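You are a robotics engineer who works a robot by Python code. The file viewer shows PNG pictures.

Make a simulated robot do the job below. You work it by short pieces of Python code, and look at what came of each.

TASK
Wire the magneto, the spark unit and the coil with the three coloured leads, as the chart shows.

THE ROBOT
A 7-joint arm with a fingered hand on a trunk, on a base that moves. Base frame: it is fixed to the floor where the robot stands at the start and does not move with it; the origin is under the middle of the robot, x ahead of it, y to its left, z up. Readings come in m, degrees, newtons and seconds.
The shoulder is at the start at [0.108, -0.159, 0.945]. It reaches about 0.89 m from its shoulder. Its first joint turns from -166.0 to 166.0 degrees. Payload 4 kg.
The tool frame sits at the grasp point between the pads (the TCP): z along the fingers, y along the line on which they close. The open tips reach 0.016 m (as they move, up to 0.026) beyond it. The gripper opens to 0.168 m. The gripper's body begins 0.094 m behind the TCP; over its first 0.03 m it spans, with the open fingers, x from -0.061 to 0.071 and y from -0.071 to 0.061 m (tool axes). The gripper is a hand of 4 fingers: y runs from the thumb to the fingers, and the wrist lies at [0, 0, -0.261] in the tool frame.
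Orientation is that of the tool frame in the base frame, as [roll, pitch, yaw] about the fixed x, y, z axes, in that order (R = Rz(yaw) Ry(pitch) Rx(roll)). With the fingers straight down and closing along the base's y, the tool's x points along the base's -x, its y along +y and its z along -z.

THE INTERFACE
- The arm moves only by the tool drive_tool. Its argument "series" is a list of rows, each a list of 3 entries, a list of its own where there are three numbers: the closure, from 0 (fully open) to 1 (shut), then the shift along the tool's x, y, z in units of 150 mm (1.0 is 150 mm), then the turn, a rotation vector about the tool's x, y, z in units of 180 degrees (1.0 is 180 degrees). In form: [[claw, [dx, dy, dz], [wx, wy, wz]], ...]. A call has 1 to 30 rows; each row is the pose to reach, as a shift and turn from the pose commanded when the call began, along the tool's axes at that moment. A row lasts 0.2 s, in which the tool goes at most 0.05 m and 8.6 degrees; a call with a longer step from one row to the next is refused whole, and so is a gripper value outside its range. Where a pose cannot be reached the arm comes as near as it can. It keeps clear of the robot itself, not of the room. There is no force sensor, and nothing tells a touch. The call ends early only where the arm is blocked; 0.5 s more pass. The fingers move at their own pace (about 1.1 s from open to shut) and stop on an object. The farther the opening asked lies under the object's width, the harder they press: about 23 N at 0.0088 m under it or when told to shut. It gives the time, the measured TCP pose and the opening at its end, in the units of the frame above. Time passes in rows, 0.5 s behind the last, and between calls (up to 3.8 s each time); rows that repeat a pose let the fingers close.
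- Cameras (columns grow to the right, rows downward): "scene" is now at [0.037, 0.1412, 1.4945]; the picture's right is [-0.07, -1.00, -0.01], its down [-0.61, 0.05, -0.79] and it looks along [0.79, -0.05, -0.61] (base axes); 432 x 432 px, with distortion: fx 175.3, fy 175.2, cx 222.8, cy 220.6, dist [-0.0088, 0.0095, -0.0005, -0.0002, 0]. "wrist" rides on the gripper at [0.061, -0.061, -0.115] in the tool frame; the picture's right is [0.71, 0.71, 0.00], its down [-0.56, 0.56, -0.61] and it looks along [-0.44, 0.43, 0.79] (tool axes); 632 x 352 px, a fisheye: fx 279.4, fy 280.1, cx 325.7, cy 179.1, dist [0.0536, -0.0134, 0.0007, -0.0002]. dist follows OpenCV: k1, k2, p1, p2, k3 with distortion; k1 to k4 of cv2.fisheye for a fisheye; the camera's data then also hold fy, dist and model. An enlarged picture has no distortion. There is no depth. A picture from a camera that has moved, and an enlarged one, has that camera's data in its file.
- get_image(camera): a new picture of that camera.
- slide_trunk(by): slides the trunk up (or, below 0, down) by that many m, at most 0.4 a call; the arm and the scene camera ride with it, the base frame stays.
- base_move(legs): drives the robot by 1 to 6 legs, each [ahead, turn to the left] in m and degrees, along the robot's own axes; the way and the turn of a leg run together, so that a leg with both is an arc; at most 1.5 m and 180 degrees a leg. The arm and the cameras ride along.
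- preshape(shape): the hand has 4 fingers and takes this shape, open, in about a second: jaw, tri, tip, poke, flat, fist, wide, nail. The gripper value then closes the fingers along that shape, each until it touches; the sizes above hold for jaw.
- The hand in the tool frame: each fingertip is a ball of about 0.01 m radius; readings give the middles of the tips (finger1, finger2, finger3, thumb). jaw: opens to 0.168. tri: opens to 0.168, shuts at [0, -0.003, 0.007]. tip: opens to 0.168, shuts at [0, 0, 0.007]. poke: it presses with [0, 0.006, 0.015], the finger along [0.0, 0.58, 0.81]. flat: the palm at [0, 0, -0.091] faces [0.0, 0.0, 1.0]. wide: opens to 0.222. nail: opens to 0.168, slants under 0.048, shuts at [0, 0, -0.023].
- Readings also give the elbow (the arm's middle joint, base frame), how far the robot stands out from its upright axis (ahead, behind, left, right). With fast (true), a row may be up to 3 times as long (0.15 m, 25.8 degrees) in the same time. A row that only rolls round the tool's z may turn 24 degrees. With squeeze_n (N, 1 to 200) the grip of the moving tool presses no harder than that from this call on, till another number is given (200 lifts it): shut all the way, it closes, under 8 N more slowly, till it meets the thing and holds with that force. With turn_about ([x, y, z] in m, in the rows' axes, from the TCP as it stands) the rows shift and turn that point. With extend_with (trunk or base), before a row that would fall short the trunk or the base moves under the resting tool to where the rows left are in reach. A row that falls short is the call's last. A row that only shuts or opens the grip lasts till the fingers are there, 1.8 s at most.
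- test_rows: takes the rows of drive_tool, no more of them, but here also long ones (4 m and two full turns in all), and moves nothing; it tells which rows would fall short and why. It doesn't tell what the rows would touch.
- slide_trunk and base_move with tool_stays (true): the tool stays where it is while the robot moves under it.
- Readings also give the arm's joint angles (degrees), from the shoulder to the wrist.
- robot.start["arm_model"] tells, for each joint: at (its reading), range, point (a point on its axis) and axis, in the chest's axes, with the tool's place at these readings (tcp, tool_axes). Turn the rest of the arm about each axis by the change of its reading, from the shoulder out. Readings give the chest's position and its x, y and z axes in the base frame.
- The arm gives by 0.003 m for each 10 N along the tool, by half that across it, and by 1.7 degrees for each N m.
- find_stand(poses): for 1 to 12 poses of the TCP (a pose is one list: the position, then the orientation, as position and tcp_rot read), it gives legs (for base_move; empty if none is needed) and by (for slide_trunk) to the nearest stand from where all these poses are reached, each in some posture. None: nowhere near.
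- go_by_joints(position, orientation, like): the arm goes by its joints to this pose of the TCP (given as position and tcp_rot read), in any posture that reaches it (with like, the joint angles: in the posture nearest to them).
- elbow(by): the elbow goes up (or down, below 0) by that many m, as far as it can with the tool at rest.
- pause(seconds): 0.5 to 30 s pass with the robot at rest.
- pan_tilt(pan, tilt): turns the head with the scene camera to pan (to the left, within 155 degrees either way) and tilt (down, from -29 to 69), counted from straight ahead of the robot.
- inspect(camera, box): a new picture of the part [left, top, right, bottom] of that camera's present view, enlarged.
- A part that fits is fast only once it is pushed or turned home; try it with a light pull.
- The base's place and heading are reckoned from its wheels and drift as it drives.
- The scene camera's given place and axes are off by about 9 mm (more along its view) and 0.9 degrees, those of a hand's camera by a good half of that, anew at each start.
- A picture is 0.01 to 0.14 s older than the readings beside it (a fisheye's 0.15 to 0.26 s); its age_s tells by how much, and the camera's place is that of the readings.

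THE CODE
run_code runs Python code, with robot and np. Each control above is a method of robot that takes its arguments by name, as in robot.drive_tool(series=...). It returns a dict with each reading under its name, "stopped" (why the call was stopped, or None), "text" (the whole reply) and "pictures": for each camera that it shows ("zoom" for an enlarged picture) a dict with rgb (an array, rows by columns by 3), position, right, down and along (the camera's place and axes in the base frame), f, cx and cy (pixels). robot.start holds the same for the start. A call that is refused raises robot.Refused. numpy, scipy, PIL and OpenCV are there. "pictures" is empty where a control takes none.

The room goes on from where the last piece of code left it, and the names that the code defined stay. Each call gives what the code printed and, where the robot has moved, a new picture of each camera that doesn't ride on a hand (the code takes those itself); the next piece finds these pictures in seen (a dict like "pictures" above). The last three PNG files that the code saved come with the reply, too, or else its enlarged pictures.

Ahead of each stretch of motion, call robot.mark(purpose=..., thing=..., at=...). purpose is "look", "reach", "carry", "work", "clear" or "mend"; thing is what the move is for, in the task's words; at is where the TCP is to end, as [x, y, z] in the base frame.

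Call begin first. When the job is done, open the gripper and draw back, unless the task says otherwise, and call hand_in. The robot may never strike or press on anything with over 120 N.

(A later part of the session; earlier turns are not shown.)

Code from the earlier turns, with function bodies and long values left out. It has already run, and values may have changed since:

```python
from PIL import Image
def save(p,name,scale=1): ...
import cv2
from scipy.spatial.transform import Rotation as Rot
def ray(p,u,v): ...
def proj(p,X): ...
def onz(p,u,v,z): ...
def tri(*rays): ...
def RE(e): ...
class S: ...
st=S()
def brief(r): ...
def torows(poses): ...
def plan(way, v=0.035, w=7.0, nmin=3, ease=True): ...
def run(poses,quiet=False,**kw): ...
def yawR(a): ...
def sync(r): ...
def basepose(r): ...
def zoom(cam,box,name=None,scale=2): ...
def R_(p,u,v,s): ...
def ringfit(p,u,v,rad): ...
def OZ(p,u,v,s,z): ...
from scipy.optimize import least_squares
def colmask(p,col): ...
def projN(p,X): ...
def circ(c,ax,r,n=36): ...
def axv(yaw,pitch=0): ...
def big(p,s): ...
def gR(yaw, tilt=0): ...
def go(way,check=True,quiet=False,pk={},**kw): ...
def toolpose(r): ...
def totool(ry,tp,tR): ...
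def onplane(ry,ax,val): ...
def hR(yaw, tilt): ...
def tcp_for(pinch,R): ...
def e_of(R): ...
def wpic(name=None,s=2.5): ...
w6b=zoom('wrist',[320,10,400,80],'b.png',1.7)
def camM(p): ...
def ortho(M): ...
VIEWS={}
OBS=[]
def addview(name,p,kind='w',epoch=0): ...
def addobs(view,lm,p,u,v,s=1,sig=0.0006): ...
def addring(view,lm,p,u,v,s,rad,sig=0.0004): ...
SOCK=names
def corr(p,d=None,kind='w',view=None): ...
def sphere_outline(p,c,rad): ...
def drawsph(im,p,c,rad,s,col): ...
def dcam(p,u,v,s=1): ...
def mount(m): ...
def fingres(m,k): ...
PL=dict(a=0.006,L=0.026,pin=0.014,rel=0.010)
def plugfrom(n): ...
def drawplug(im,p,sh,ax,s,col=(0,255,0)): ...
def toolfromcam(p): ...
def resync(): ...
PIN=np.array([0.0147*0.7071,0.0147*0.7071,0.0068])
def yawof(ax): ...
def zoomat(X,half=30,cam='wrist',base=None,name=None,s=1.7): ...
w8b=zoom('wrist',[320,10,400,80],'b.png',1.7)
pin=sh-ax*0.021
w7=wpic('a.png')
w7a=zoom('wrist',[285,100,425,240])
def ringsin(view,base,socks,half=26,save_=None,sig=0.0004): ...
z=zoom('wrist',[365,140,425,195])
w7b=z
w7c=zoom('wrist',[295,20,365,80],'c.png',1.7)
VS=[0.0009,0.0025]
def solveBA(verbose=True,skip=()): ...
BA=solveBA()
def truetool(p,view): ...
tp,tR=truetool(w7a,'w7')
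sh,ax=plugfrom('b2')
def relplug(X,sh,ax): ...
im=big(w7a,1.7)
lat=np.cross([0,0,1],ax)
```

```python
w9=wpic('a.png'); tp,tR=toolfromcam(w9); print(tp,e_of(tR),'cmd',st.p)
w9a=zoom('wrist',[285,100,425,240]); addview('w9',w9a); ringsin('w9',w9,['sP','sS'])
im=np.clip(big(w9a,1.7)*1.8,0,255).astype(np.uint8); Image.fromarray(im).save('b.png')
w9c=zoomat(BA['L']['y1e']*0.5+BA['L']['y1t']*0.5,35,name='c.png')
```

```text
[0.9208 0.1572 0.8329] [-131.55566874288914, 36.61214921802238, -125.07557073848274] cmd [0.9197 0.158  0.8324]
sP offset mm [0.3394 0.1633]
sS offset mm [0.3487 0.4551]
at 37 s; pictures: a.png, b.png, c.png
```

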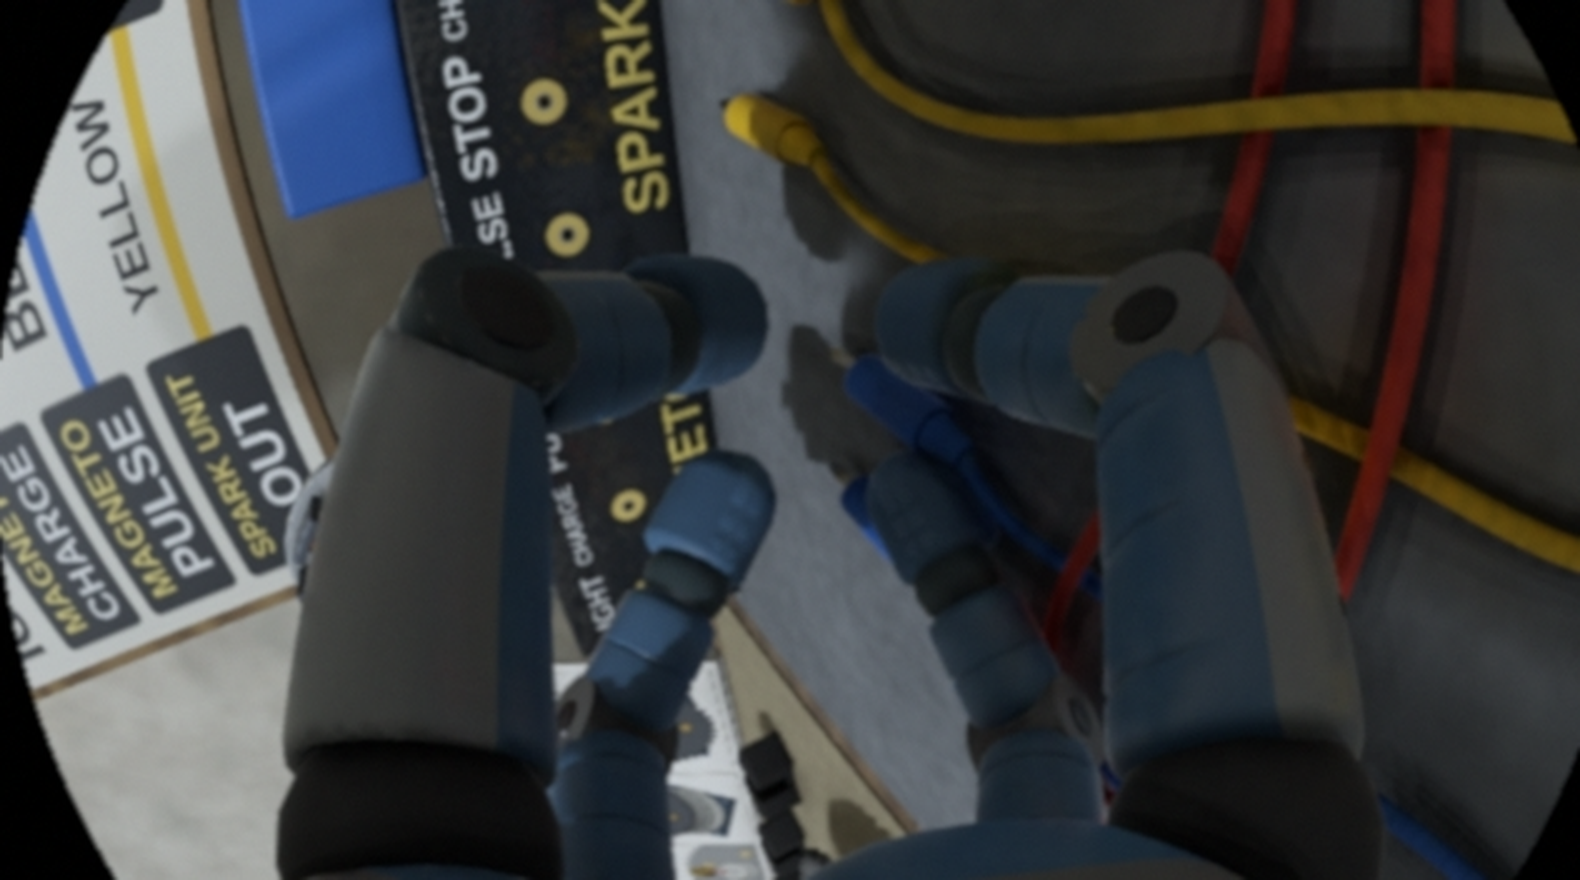

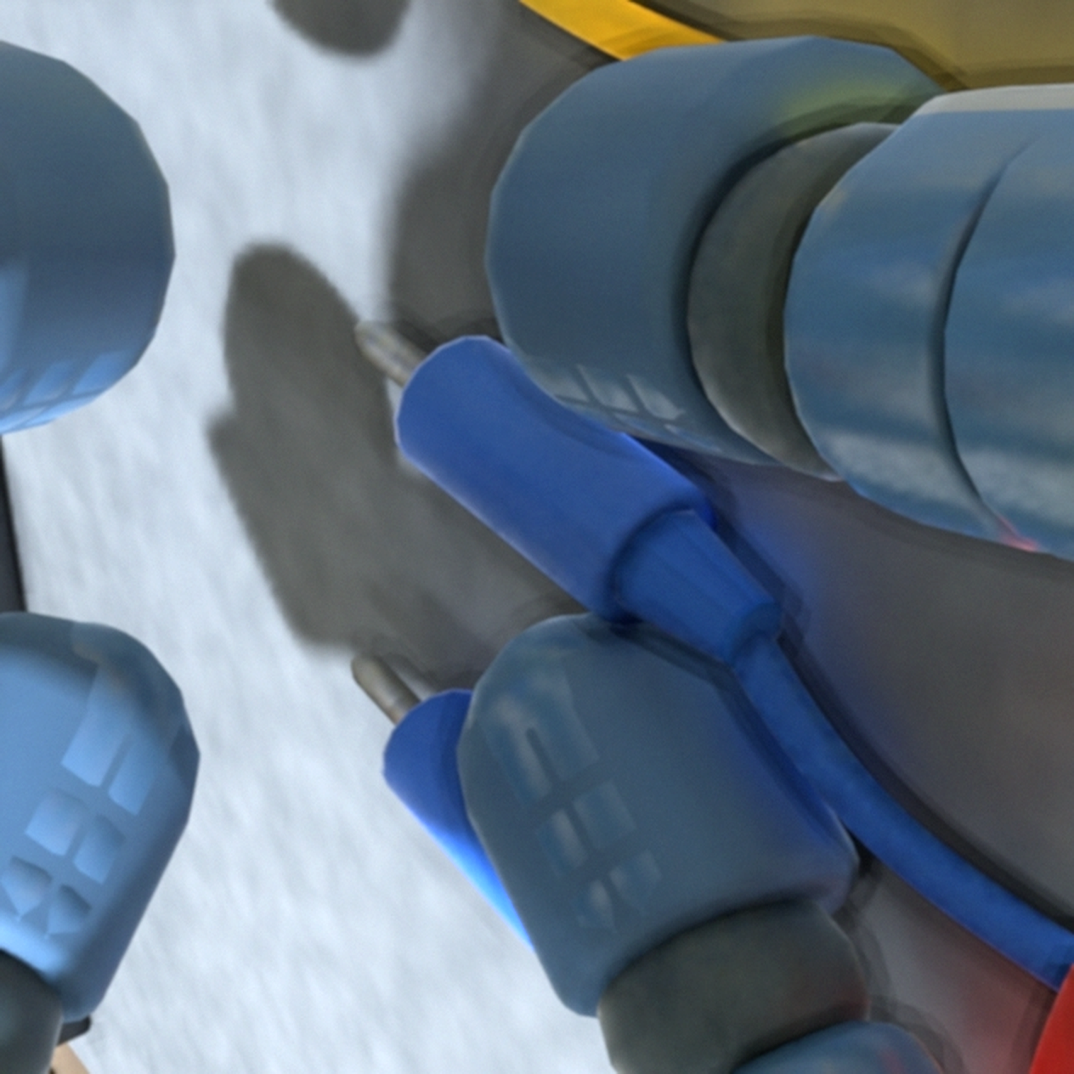

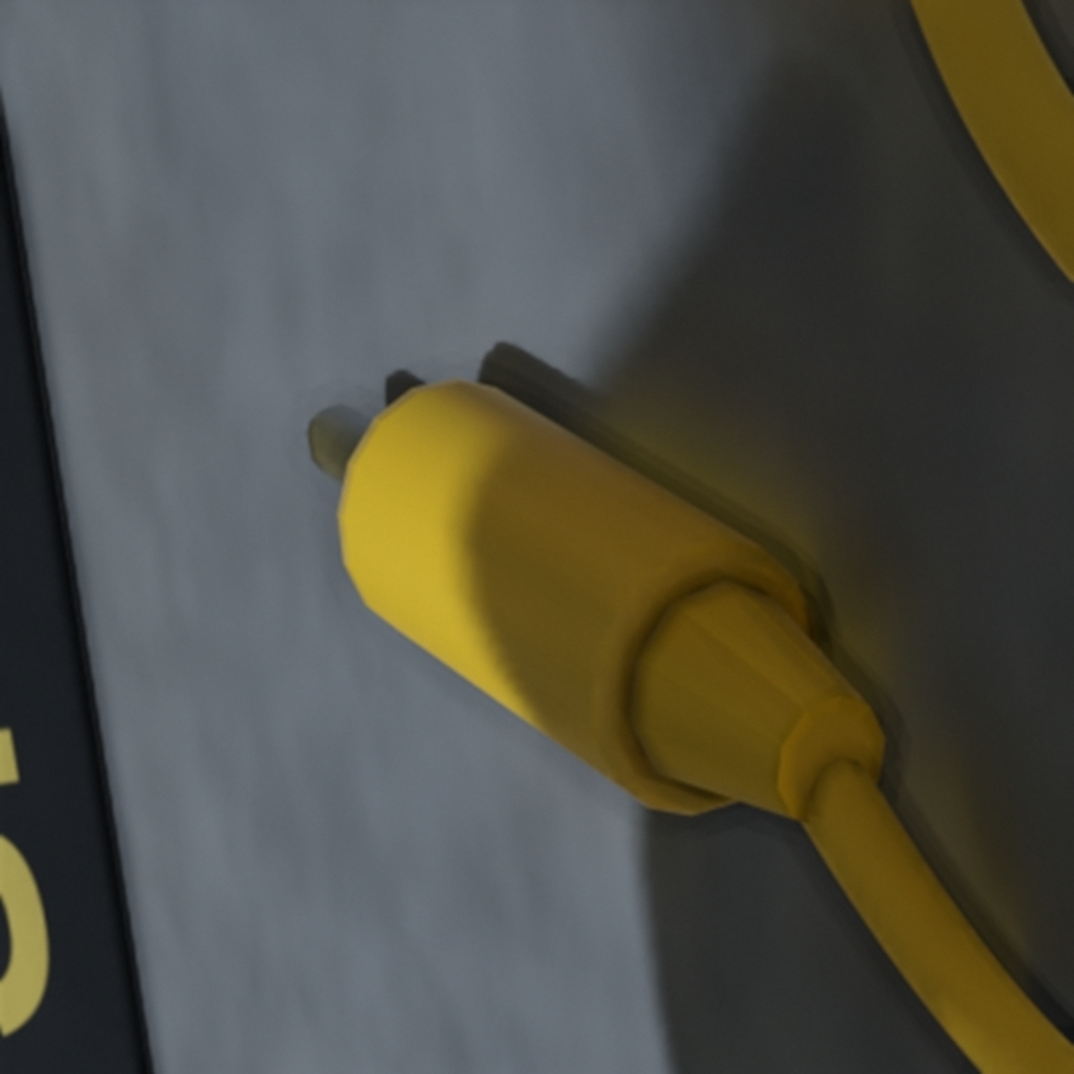

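```python
addobs('w9','b2e',w9a,757,637,1.7,.001); addobs('w9','b2t',w9a,362,329,1.7,.001); addobs('w9','b1t',w9a,358,662,1.7,.001)
addobs('w9','y1e',w9c,833,762,1.7,.001); addobs('w9','y1t',w9c,320,432,1.7,.0015)
BA=solveBA()
tp,tR=truetool(w9a,'w9'); print('true tool',tp,e_of(tR),'read',toolfromcam(w9a)[0])
sh,ax=plugfrom('b2'); print(sh,yawof(ax))
print('pinch s,lat,up',relplug(tp+tR.apply(PIN),sh,ax))
for t in ([0.0284,0,0.0068],[0,0.0284,0.0068]): print(relplug(tp+tR.apply(t),sh,ax))
im=np.clip(big(w9a,1.7)*1.8,0,255).astype(np.uint8); drawplug(im,corr(w9a,view='w9'),sh,ax,1.7); Image.fromarray(im).save('a.png')
```

```text
cost 35.603359482284276 n 90
wrist mount mm [-1.4285 -1.6511  4.2553] +- [0.3101 1.0151 1.6785] deg [-0.1086 -0.2215 -0.0596] +- [0.111  0.1111 0.0837]
zt,zs,x0,k [0.8043 0.8486 1.0563 0.0184] +- [0.0012 0.0012 0.0015 0.0032]
kn [ 0.0624 -0.0432  0.011   0.0112]
w5 [ 0.5836 -0.0648  1.2992] [ 0.0895  0.0858 -0.0659]
w6 [ 0.0794 -0.3624 -0.6073] [-0.0245  0.0109 -0.0047]
w8 [0.1456 0.117  0.5984] [-0.0621  0.0531 -0.0852]
s8 [0.0173 0.0179 0.0108] [-0.0092  0.0014  0.0068]
w7 [-1.4062  0.6918 -0.8007] [0.1291 0.0532 0.1573]
w9 [ 0.434  -0.5406  0.0273] [-0.0697 -0.1654 -0.0901]
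  big w9 y1e 2.2
true tool [0.921  0.1569 0.8327] [-131.3877130860481, 36.754715326843744, -124.93206142152084] read [0.9208 0.1572 0.8329]
[0.9386 0.1555 0.8104] -6.9153668205041825
pinch s,lat,up [19.6669 -0.8011  6.2956]
[ 22.5684 -20.8844   1.7693]
[22.4673 19.279   1.6922]
at 37 s; pictures: a.png
```

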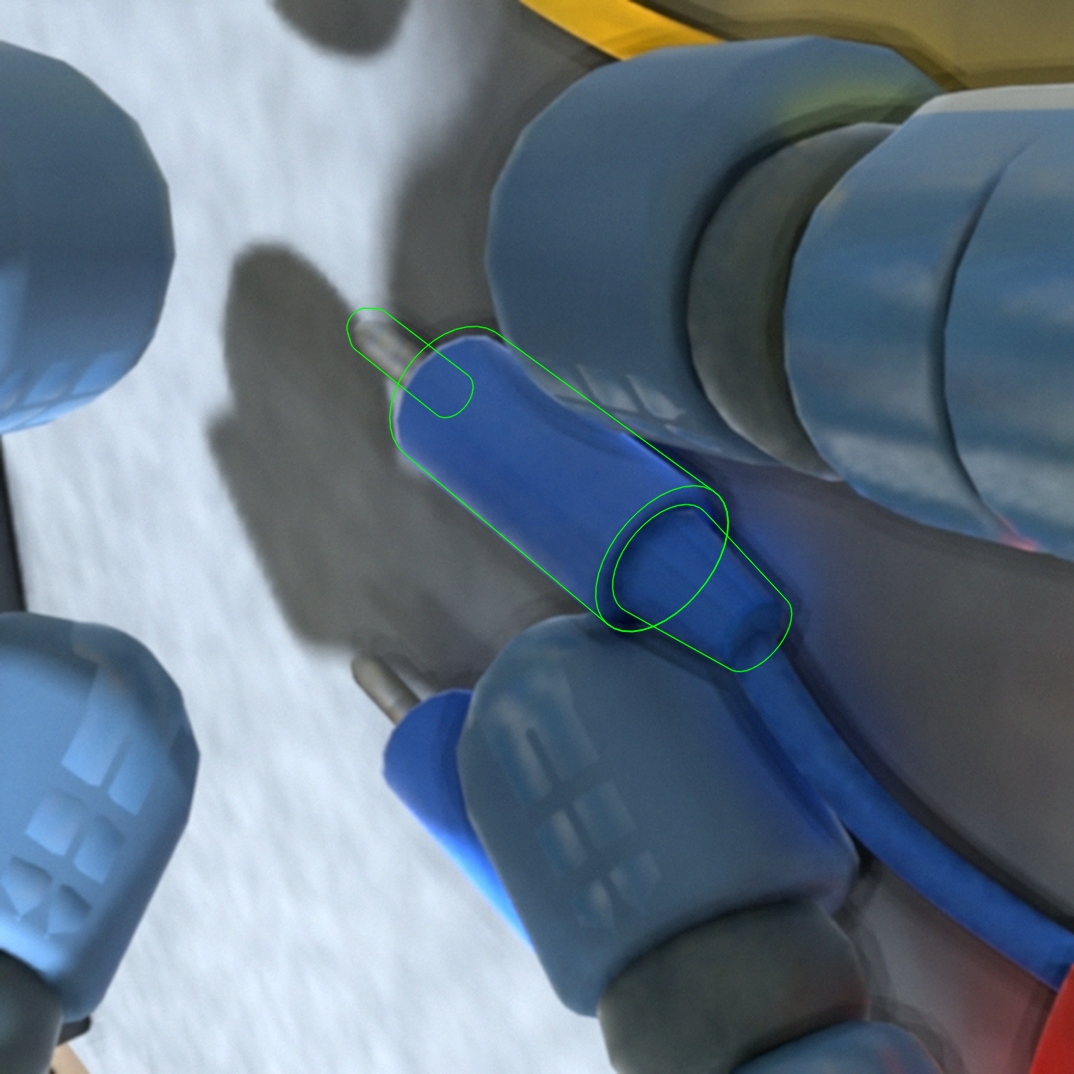

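```python
p0=st.p.copy(); R0=st.R; dl=-ax*0.0008+lat*0.0005
ps=[(p0+dl*0.5+[0,0,-0.0018],R0,0.808),(p0+dl+[0,0,-0.0033],R0,0.836),(p0+dl+[0,0,-0.0043],R0,0.864),(p0+dl+[0,0,-0.0043],R0,1.0),(p0+dl+[0,0,-0.0043],R0,1.0)]
r=run(ps,squeeze_n=8); print(r['text'])
```

```text
t 39.6 pos [0.9183, 0.1582, 0.8302] rot [-131.5, 36.8, -125.0] w 0.0001 stopped None
  q [70.2, -106.7, 32.5, 133.1, 32.7, -34.5, -96.9] elbow [0.5886, 0.1807, 1.2262] base [0.3505, 0.2887, -11.9] trunk [-0.508, 0.082]
  tips [[0.0137, 0.0002, 0.0085], [-0.0004, 0.011, 0.0101], [-0.0096, -0.0004, 0.0088], [0.0004, -0.0102, 0.0094]]
  err mm [-0.6972 -0.4383  2.069 ] deg [ 0.0177 -0.0401  0.0508]
clock: 39.6
position: [0.9183, 0.1582, 0.8302]
tcp_rot: [-131.5, 36.8, -125.0]
width: 0.0001
shape: jaw
fingertips: [[0.0137, 0.0002, 0.0085], [-0.0004, 0.011, 0.0101], [-0.0096, -0.0004, 0.0088], [0.0004, -0.0102, 0.0094]]
joint angles: [70.2, -106.7, 32.5, 133.1, 32.7, -34.5, -96.9]
elbow: [0.5886, 0.1807, 1.2262]
joints allow a turn about the tool's z of: [290.0, -90.0]
trunk travel left (down, up): [-0.508, 0.082]
robot x, y, heading: [0.3505, 0.2887, -11.9]
stands out: [0.608, 0.261, 0.267, 0.267]
chest position: [0.3516, 0.2845, 1.0234]
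chest axes: [[0.9787, -0.2054, 0.0004], [0.2054, 0.9787, 0.0], [-0.0003, 0.0001, 1.0]]
head pan, tilt: [0.1, 50.1]
at 40 s; pictures: scene
```

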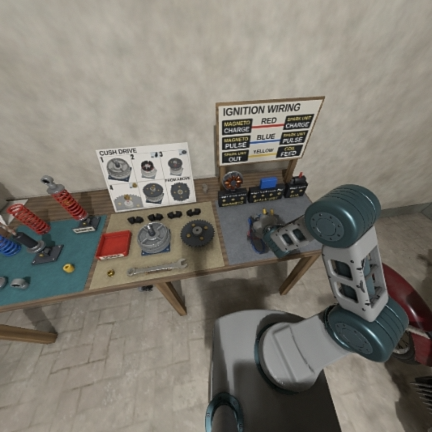

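```python
w10=wpic('a.png'); tp,tR=toolfromcam(w10); print(tp,e_of(tR),'cmd',st.p)
w10a=zoom('wrist',[285,100,425,240])
im=np.clip(big(w10a,1.7)*1.8,0,255).astype(np.uint8); Image.fromarray(im).save('b.png')
zD=zoomat(pin,36,'scene',name='c.png',s=2.5)
```

```text
[0.9199 0.1583 0.831 ] [-131.46348369179762, 36.7263362524827, -125.08891856807365] cmd [0.919  0.1586 0.8281]
at 42 s; pictures: a.png, b.png, c.png
```

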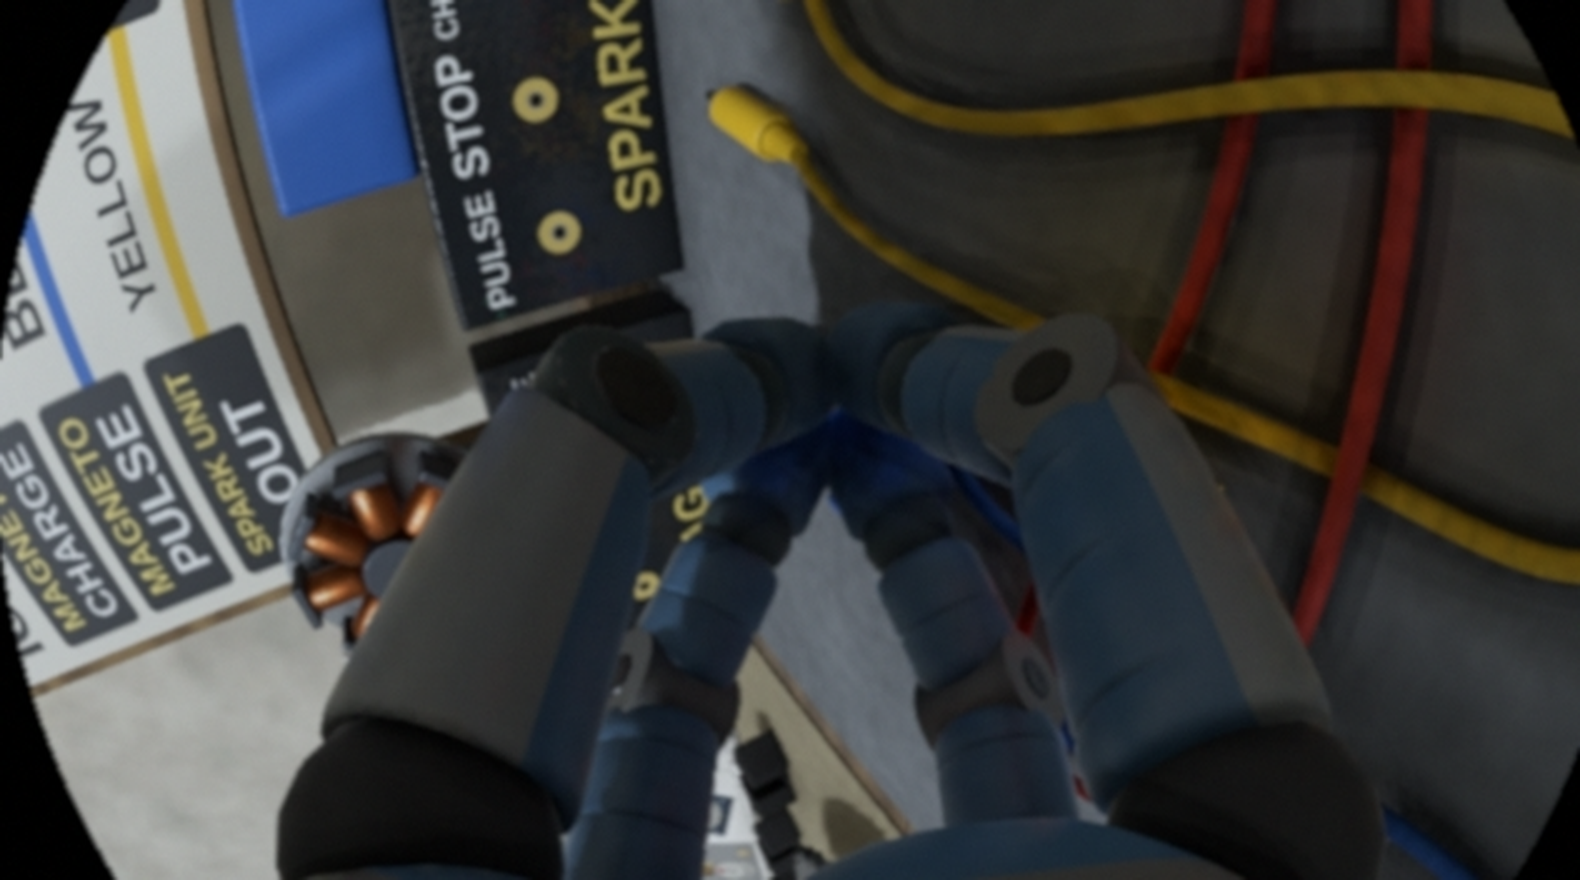

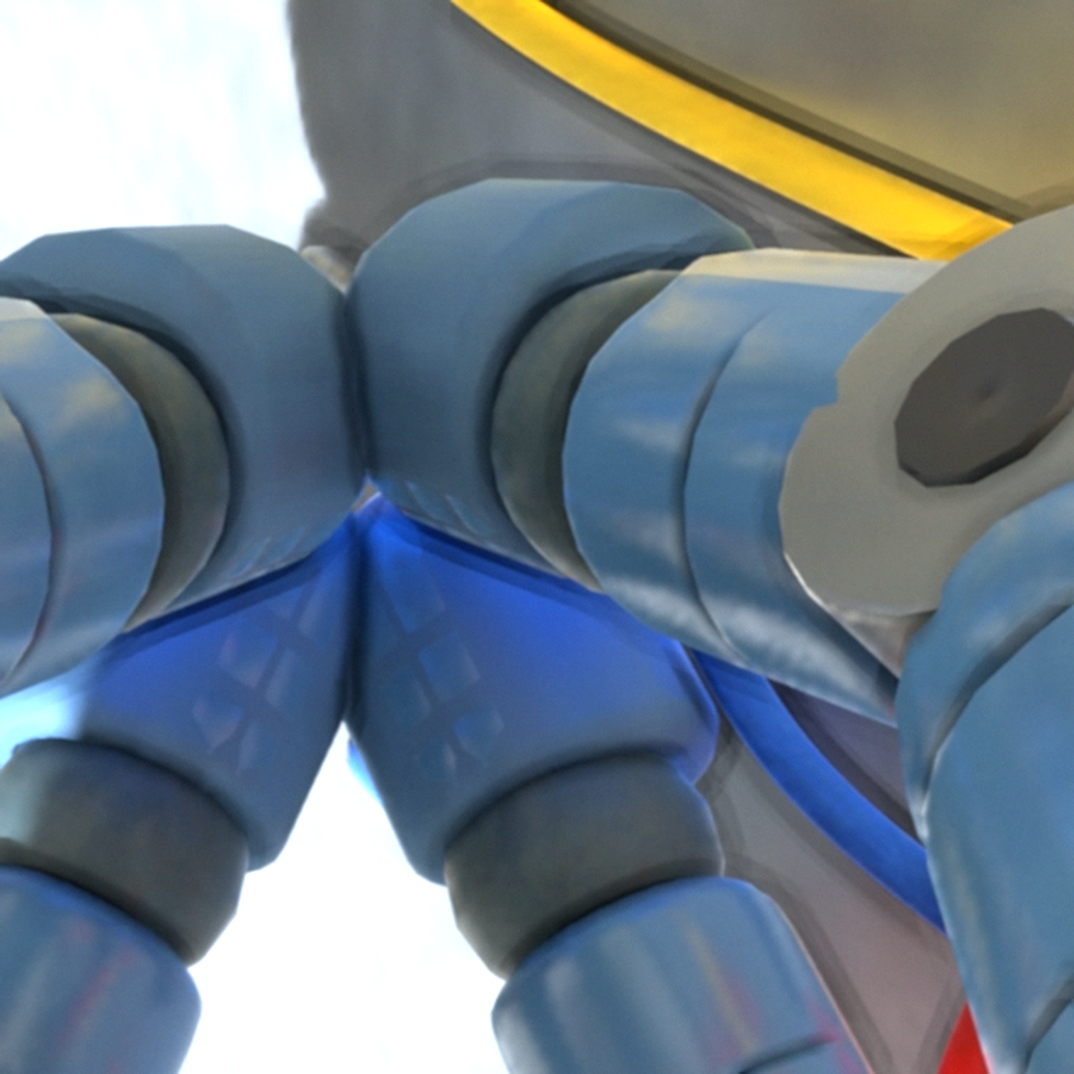

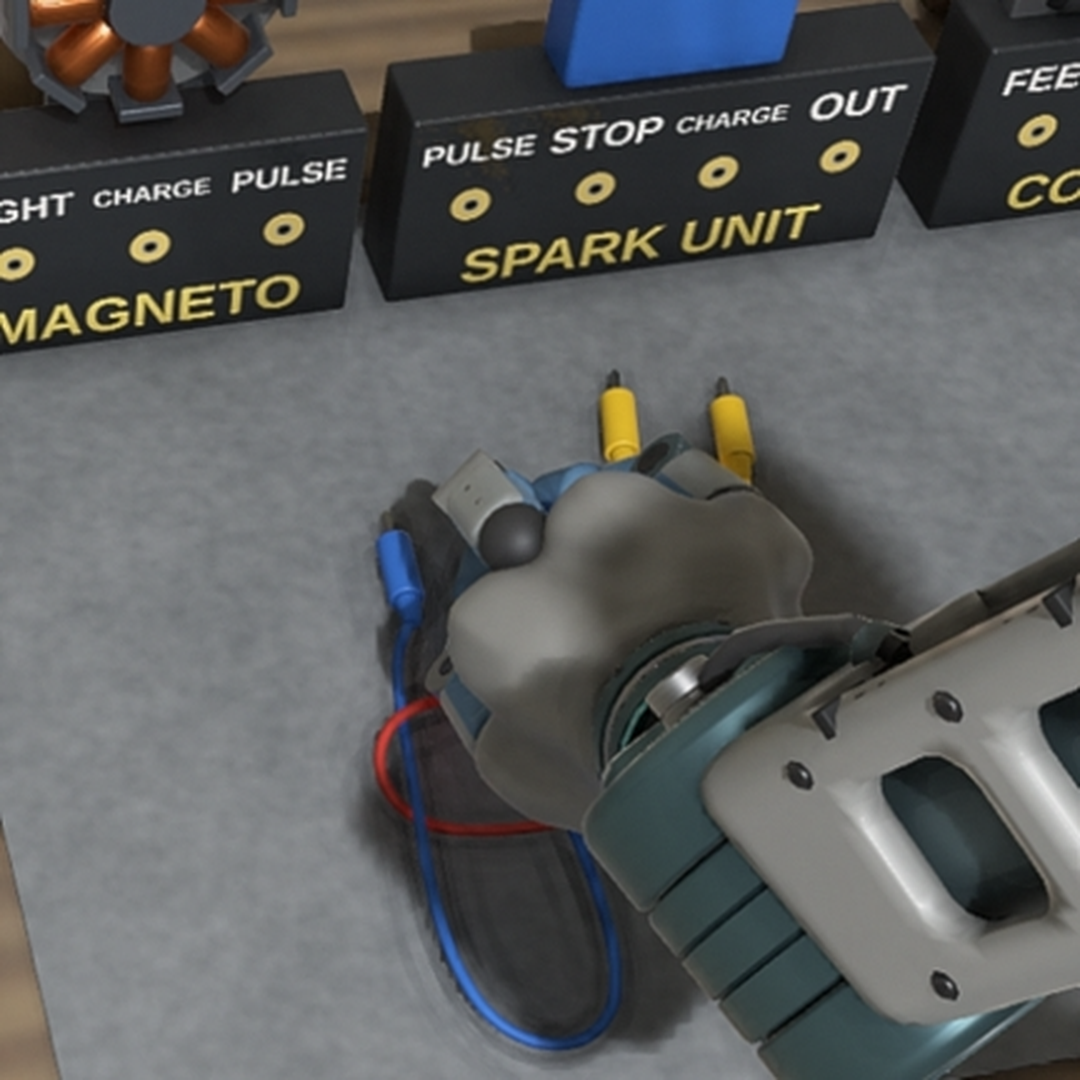

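```python
addview('w10',w10a); ringsin('w10',w10,['sP','sS'])
w10c=zoomat(BA['L']['y1e']*0.5+BA['L']['y1t']*0.5,35,name='c.png')
BA=solveBA()
tp,tR=truetool(w10a,'w10'); print('true tool',tp,e_of(tR),'read',toolfromcam(w10a)[0])
sh,ax=plugfrom('b2')
print('pinch s,lat,up',relplug(tp+tR.apply(PIN),sh,ax))
for t in st.last['fingertips']: print(relplug(tp+tR.apply(t),sh,ax))
im=np.clip(big(w10a,1.7)*1.8,0,255).astype(np.uint8); drawplug(im,corr(w10a,view='w10'),sh,ax,1.7)
for t in st.last['fingertips']: drawsph(im,corr(w10a,view='w10'),tp+tR.apply(t),0.01,1.7,(255,0,0))
Image.fromarray(im).save('a.png')
```

```text
sP offset mm [-0.5174 -0.0739]
sS offset mm [-0.4267  0.2813]
cost 36.638689171655344 n 92
wrist mount mm [-1.4248 -1.5813  4.1379] +- [0.3067 1.0045 1.6681] deg [-0.1112 -0.2228 -0.059 ] +- [0.1101 0.1101 0.083 ]
zt,zs,x0,k [0.8044 0.8487 1.0565 0.0185] +- [0.0012 0.0011 0.0015 0.0032]
kn [ 0.0624 -0.0433  0.011   0.0112]
w6 [ 0.0049 -0.3818 -0.5532] [-0.0235  0.0042 -0.0094]
w8 [-0.031   0.0561  0.8242] [-0.0607  0.0415 -0.089 ]
s8 [0.0142 0.0084 0.0165] [-0.0059 -0.0013  0.0068]
w7 [-1.6078  0.6209 -0.5723] [0.1307 0.049  0.1552]
w9 [ 0.2423 -0.615   0.2573] [-0.0691 -0.1724 -0.0919]
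w10 [ 0.5217  0.2115 -0.6916] [-0.0043  0.023   0.0104]
  big w9 y1e 2.2
true tool [0.919  0.1582 0.8309] [-131.490068150302, 36.709926839383996, -125.09803589493649] read [0.9199 0.1583 0.831 ]
pinch s,lat,up [21.9917  0.1547  4.3134]
[18.0054 -9.4023  7.5563]
[15.3345  8.1955  8.6495]
[ 8.7064  6.6366 21.6852]
[ 8.3335 -7.3667 21.2739]
at 44 s; pictures: c.png, a.png
```

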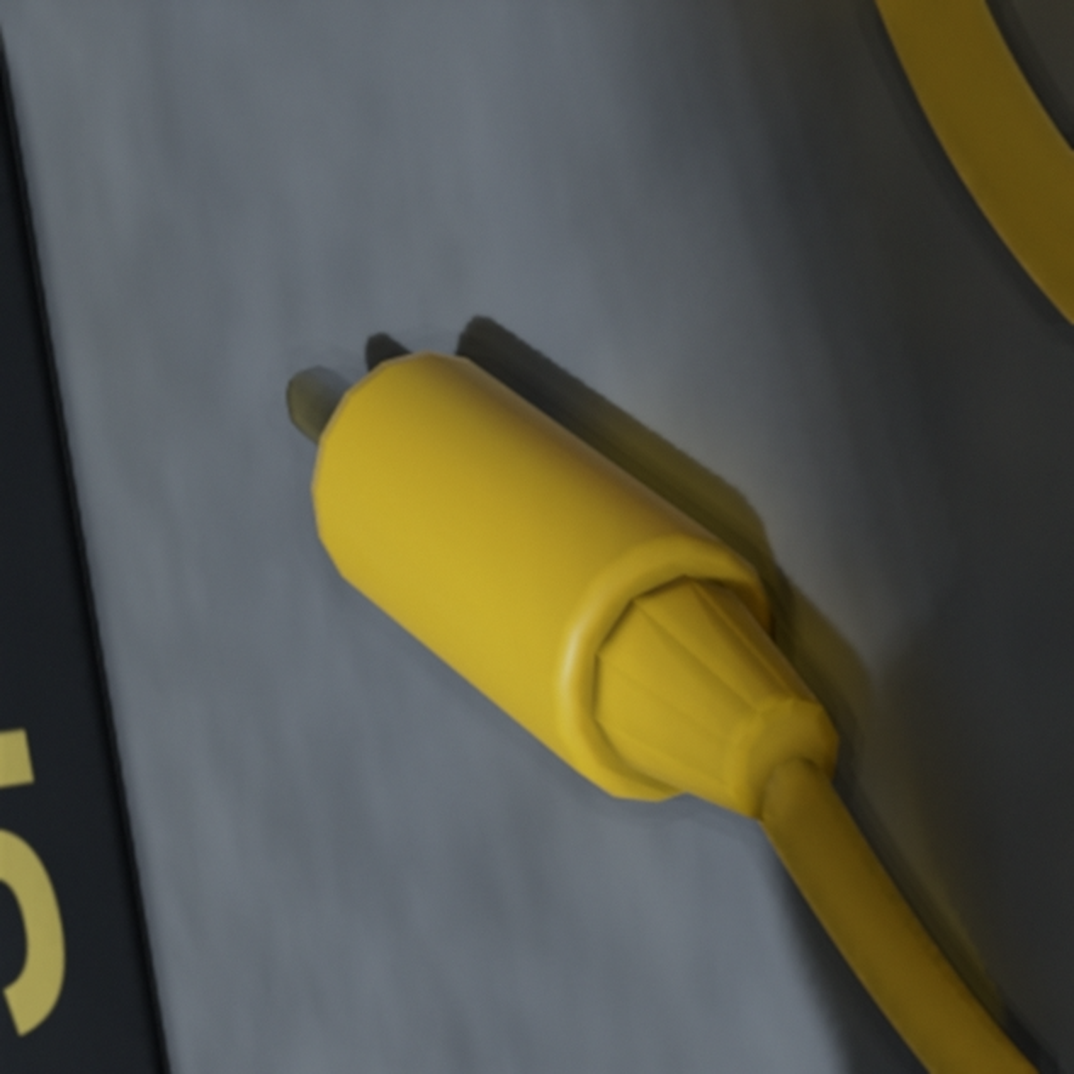

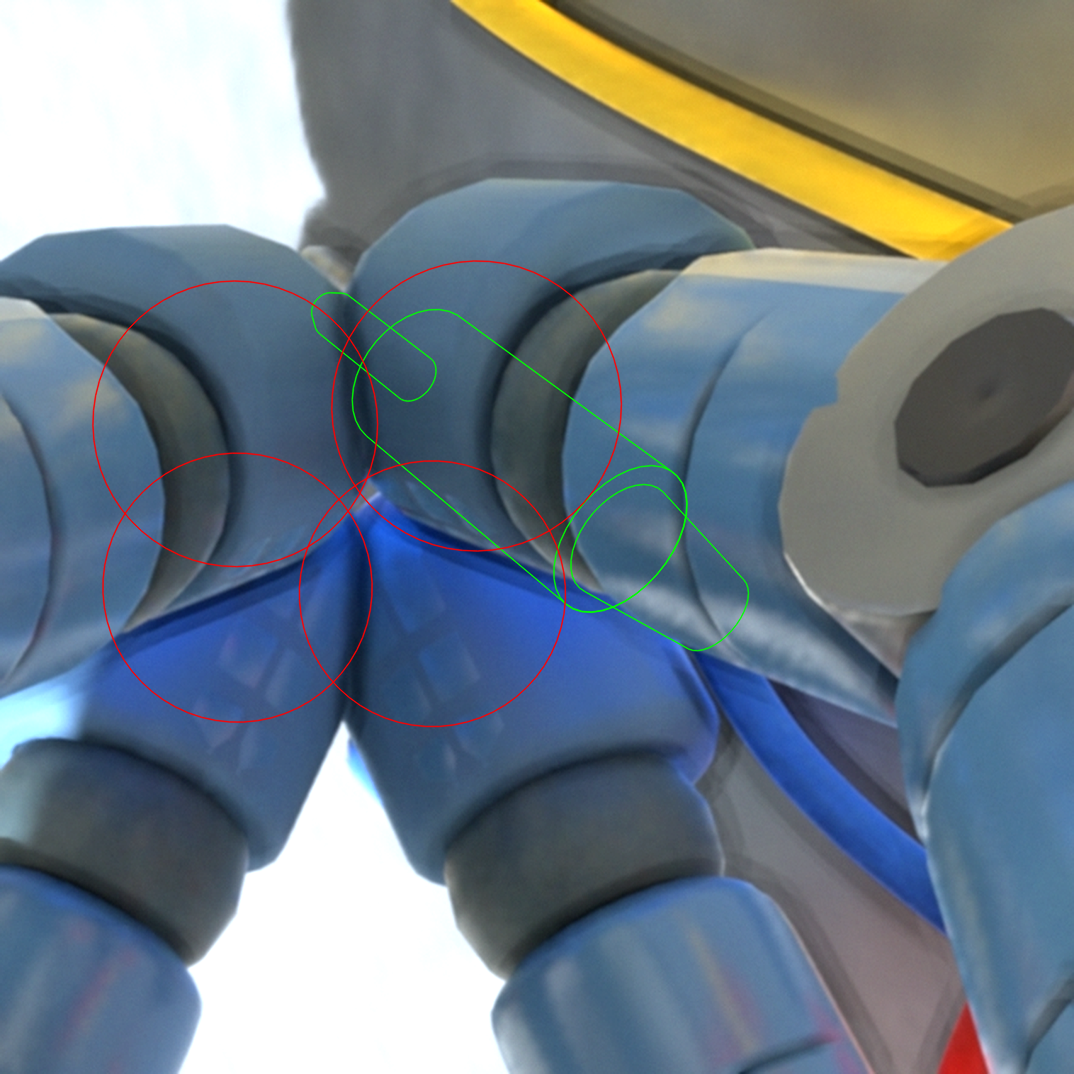

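```python
robot.mark(purpose='mend',thing='blue lead plug',at=[0.919,0.158,0.833])
p0=st.p.copy(); R0=st.R
ps=[(p0+[0,0,0.003],R0,0.92),(p0+[0,0,0.0048],R0,0.84),(p0+[0,0,0.0048],R0,0.78)]
r=run(ps,squeeze_n=200)
```

```text
t 45.5 pos [0.9196, 0.1575, 0.833] rot [-131.6, 36.7, -125.2] w 0.0366 stopped None
  q [70.0, -106.3, 31.7, 133.2, 32.4, -33.9, -97.5] elbow [0.5865, 0.1767, 1.229] base [0.3505, 0.2887, -11.9] trunk [-0.508, 0.082]
  tips [[0.027, 0.0002, 0.0076], [0.0007, 0.0278, 0.0071], [-0.0282, 0.0, 0.0072], [-0.0001, -0.0284, 0.0073]]
  err mm [ 0.6028 -1.1383  0.069 ] deg [-0.0181  0.0829 -0.0894]
at 46 s; pictures: scene
```

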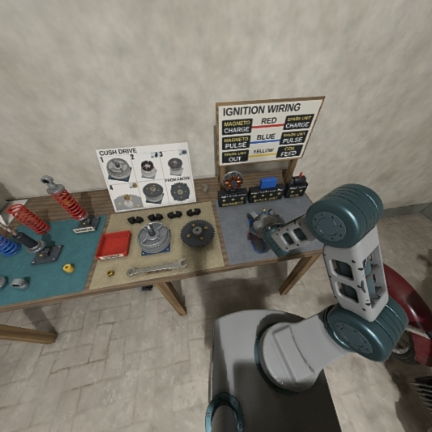

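```python
w11=wpic('a.png'); tp,tR=toolfromcam(w11); print(tp,e_of(tR),'cmd',st.p)
w11a=zoom('wrist',[285,100,425,240]); addview('w11',w11a); ringsin('w11',w11,['sP','sS'])
im=np.clip(big(w11a,1.7)*1.8,0,255).astype(np.uint8); Image.fromarray(im).save('b.png')
w11c=zoomat(BA['L']['y1e']*0.5+BA['L']['y1t']*0.5,35,name='c.png')
```

```text
[0.9193 0.1589 0.8326] [-131.5204900791254, 36.70956579277681, -125.07246262423403] cmd [0.919  0.1586 0.8329]
sP offset mm [1.2252 0.9143]
sS offset mm [1.2642 1.1782]
at 46 s; pictures: a.png, b.png, c.png
```

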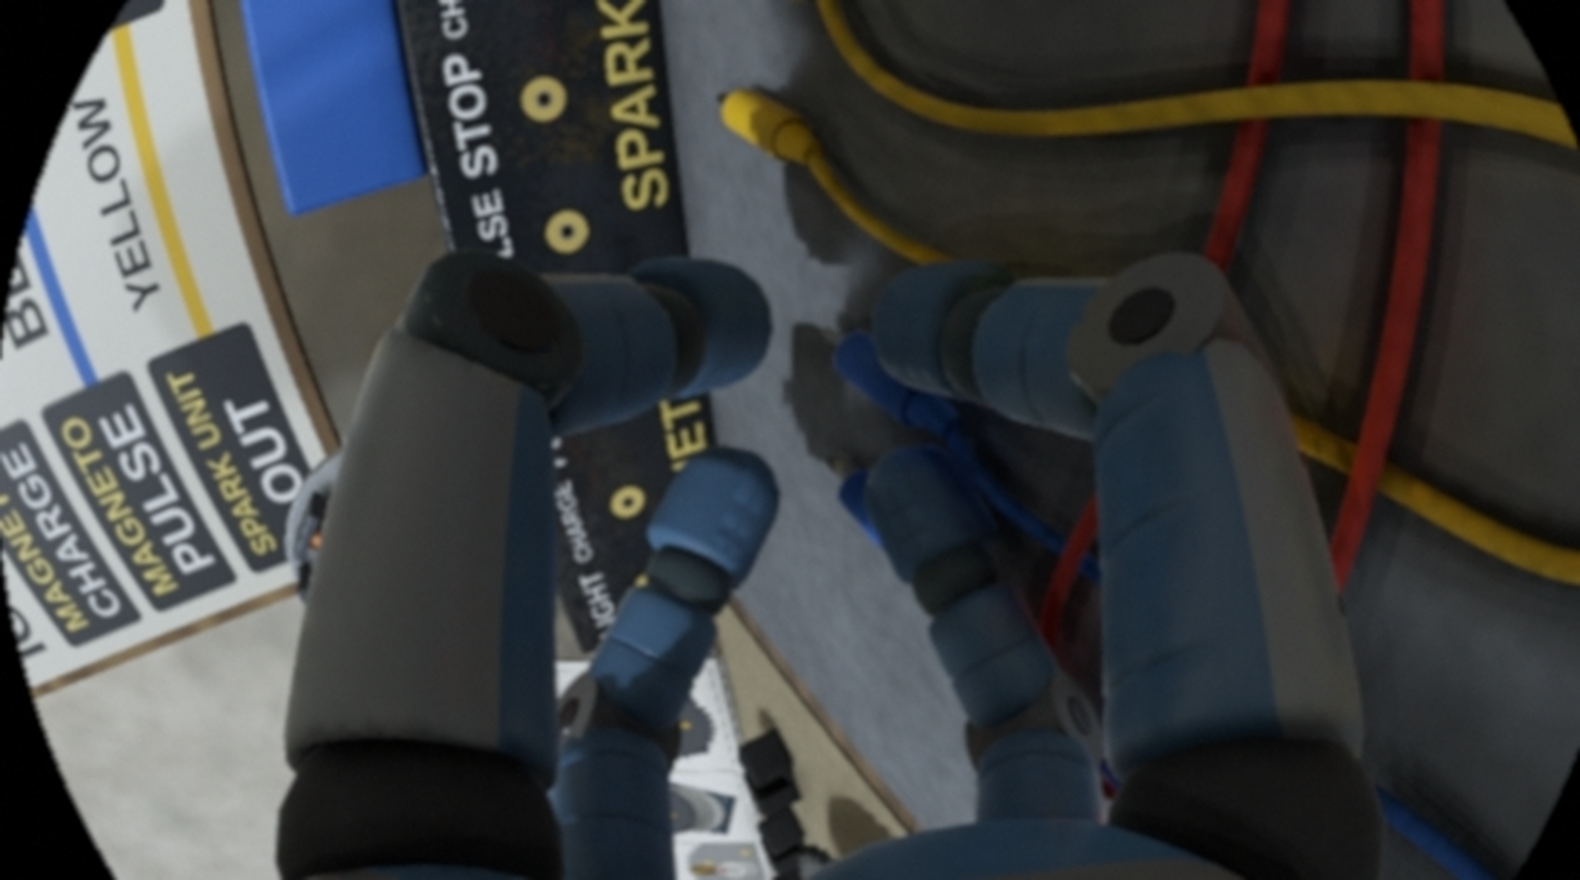

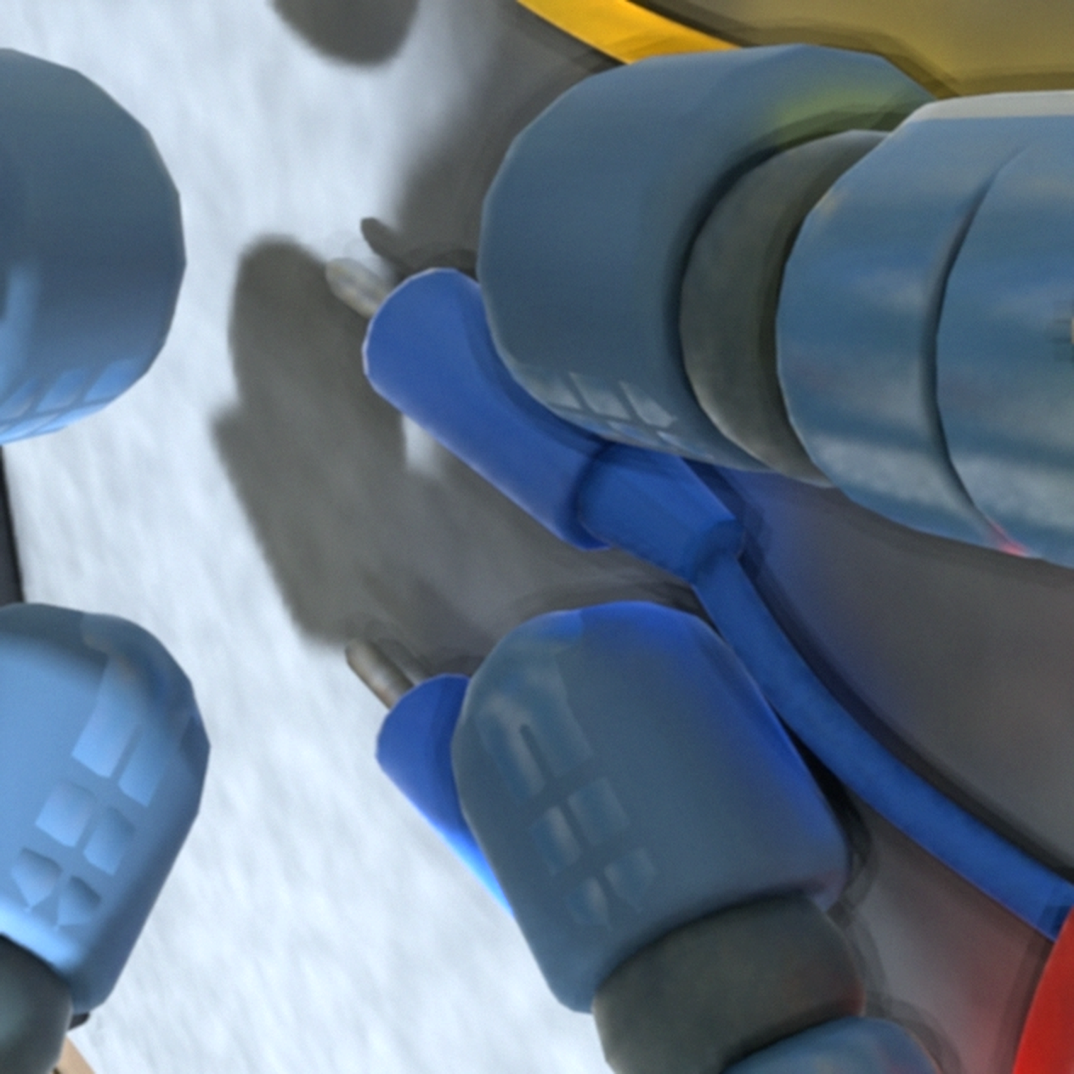

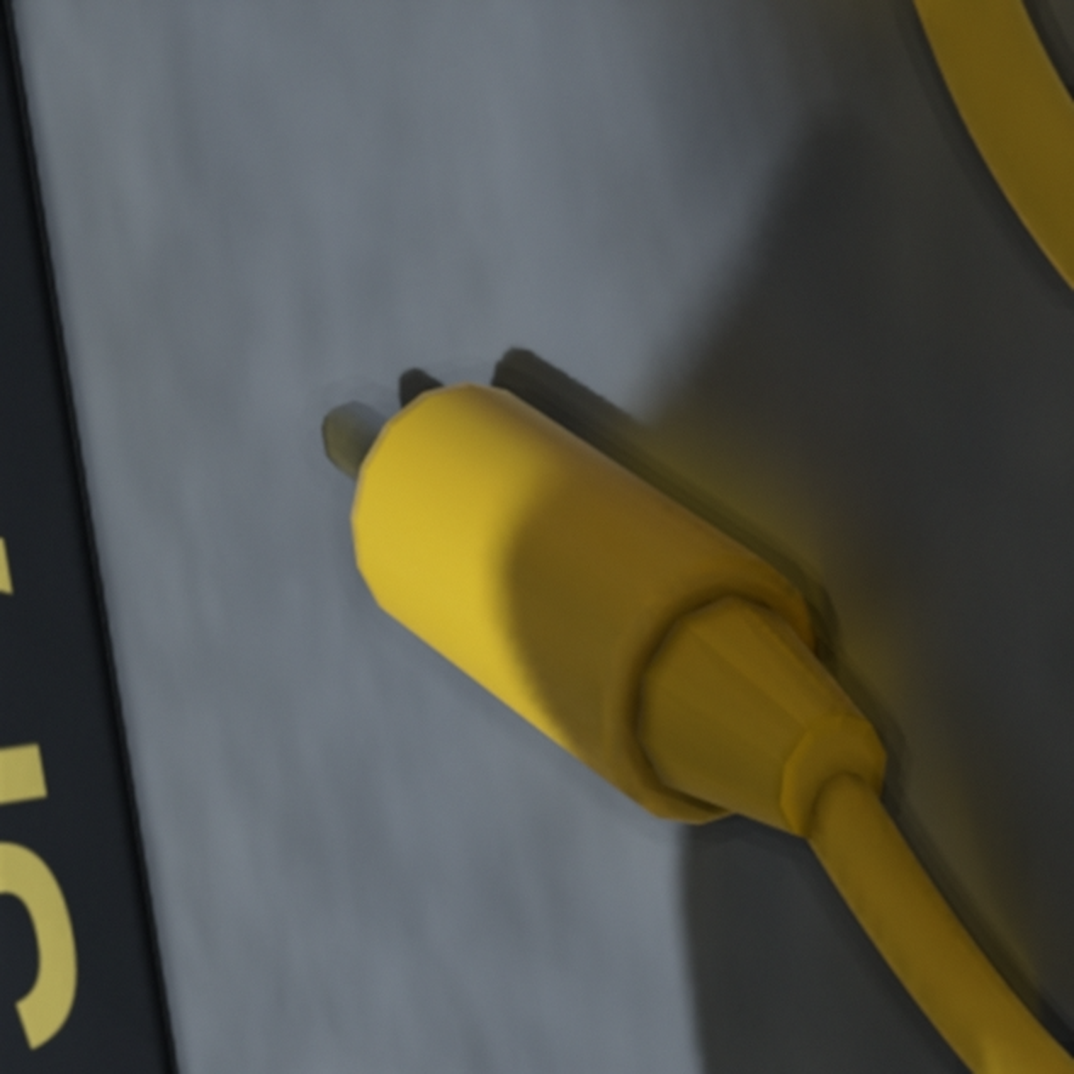

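```python
from scipy.spatial import ConvexHull
PL.update(a=0.0059,ch=0.0007,r1=0.0043,r2=0.0029)
def parts(sh,ax,P=None):
    P=P or PL; a,L,ch=P['a'],P['L'],P['ch']
    body=np.vstack([circ(sh,ax,a-ch),circ(sh-ax*ch,ax,a),circ(sh-ax*(L-ch),ax,a),circ(sh-ax*L,ax,a-ch)])
    rel=np.vstack([circ(sh-ax*L,ax,P['r1']),circ(sh-ax*(L+P['rel']),ax,P['r2'])])
    pn=np.vstack([circ(sh,ax,0.00195),circ(sh+ax*(P['pin']-0.0022),ax,0.00195),circ(sh+ax*(P['pin']-0.0005),ax,0.0011),[sh+ax*P['pin']]])
    return body,rel,pn
def sdist(p,pts3,uv):
    E=ConvexHull(projN(p,pts3)).equations; return (uv@E[:,:2].T+E[:,2]).max(1)
def drawplug(im,p,sh,ax,s,col=(0,255,0)):
    for pts in parts(sh,ax):
        uv=(projN(p,pts)+.5)*s-.5; h=cv2.convexHull((uv*16).astype(np.int32)); cv2.polylines(im,[h],True,col,1,cv2.LINE_AA,4)
def contourpts(p,col,thr=None):
    im=cv2.GaussianBlur(p['rgb'].astype(np.float32),(0,0),1.0); R,G,B=im[...,0],im[...,1],im[...,2]; T=R+G+B+8
    g={'b':(B-G)/T,'y':((R+G)/2-B)/T,'r':(R-(G+B)/2)/T}[col]
    thr=thr or {'b':0.17,'y':0.2,'r':0.2}[col]
    m=(g>thr).astype(np.uint8); m=cv2.morphologyEx(m,cv2.MORPH_CLOSE,np.ones((7,7),np.uint8)); m=cv2.morphologyEx(m,cv2.MORPH_OPEN,np.ones((3,3),np.uint8))
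    cs,_=cv2.findContours(m,cv2.RETR_EXTERNAL,cv2.CHAIN_APPROX_NONE)
    return np.vstack([c[::4,0] for c in cs if len(c)>60]).astype(float)
def fitres(p,uv,sh,ax,P=None):
    b,rl,_=parts(sh,ax,P); return np.minimum(sdist(p,b,uv),sdist(p,rl,uv))+0.5
addobs('w11','b1t',w11a,352,649,1.7,.001); addobs('w11','y1e',w11c,835,778,1.7,.001); addobs('w11','y1t',w11c,333,430,1.7,.0015)
data=[(corr(w6b,view='w6'),contourpts(w6b,'y')),(corr(w8b,view='w8'),contourpts(w8b,'y')),(corr(w7c,view='w7'),contourpts(w7c,'y')),(corr(w10c,view='w10'),contourpts(w10c,'y')),(corr(w9c,view='w9'),contourpts(w9c,'y'))]
sh0,ax0=plugfrom('y1')
def f(x,sel=None):
    P=dict(PL); P.update(L=x[0],ch=x[1],r1=x[2],r2=x[3],rel=x[4]); out=[]
    for i,(p,uv) in enumerate(data):
        out.append(fitres(p,uv,x[6+3*i:9+3*i],axv(np.degrees(x[5])),P))
    return np.concatenate(out)
x0=np.r_[0.026,0.0007,0.0043,0.0029,0.01,np.radians(yawof(ax0)),np.tile(sh0,len(data))]
for fs in (8,1.5):
    so=least_squares(f,x0,loss='cauchy',f_scale=fs,x_scale=0.001,diff_step=None); x0=so.x
print(x0[:5]*1e3,np.degrees(x0[5]),x0[6:].reshape(-1,3),sh0)
PLn=dict(PL); PLn.update(L=x0[0],ch=x0[1],r1=x0[2],r2=x0[3],rel=x0[4]); old=dict(PL); PL.update(PLn)
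ims=[]
for i,(p,uv) in enumerate(data[:4]):
    im=p['rgb'].copy(); drawplug(im,p,x0[6+3*i:9+3*i],axv(np.degrees(x0[5])),1)
    for u,v in uv: cv2.circle(im,(int(u),int(v)),1,(255,0,0),-1)
    ims.append(im)
Image.fromarray(np.vstack([np.hstack(ims[:2]),np.hstack(ims[2:])])).save('a.png')
```

```text
[40.0697  6.3446 -0.      9.2675 19.2682] -10.173165966704742 [[0.9889 0.0979 0.8147]
 [0.9851 0.0977 0.8176]
 [0.9919 0.0984 0.8115]
 [0.989  0.097  0.8139]
 [0.9957 0.0982 0.8097]] [0.9882 0.0991 0.8104]
at 46 s; pictures: a.png
```

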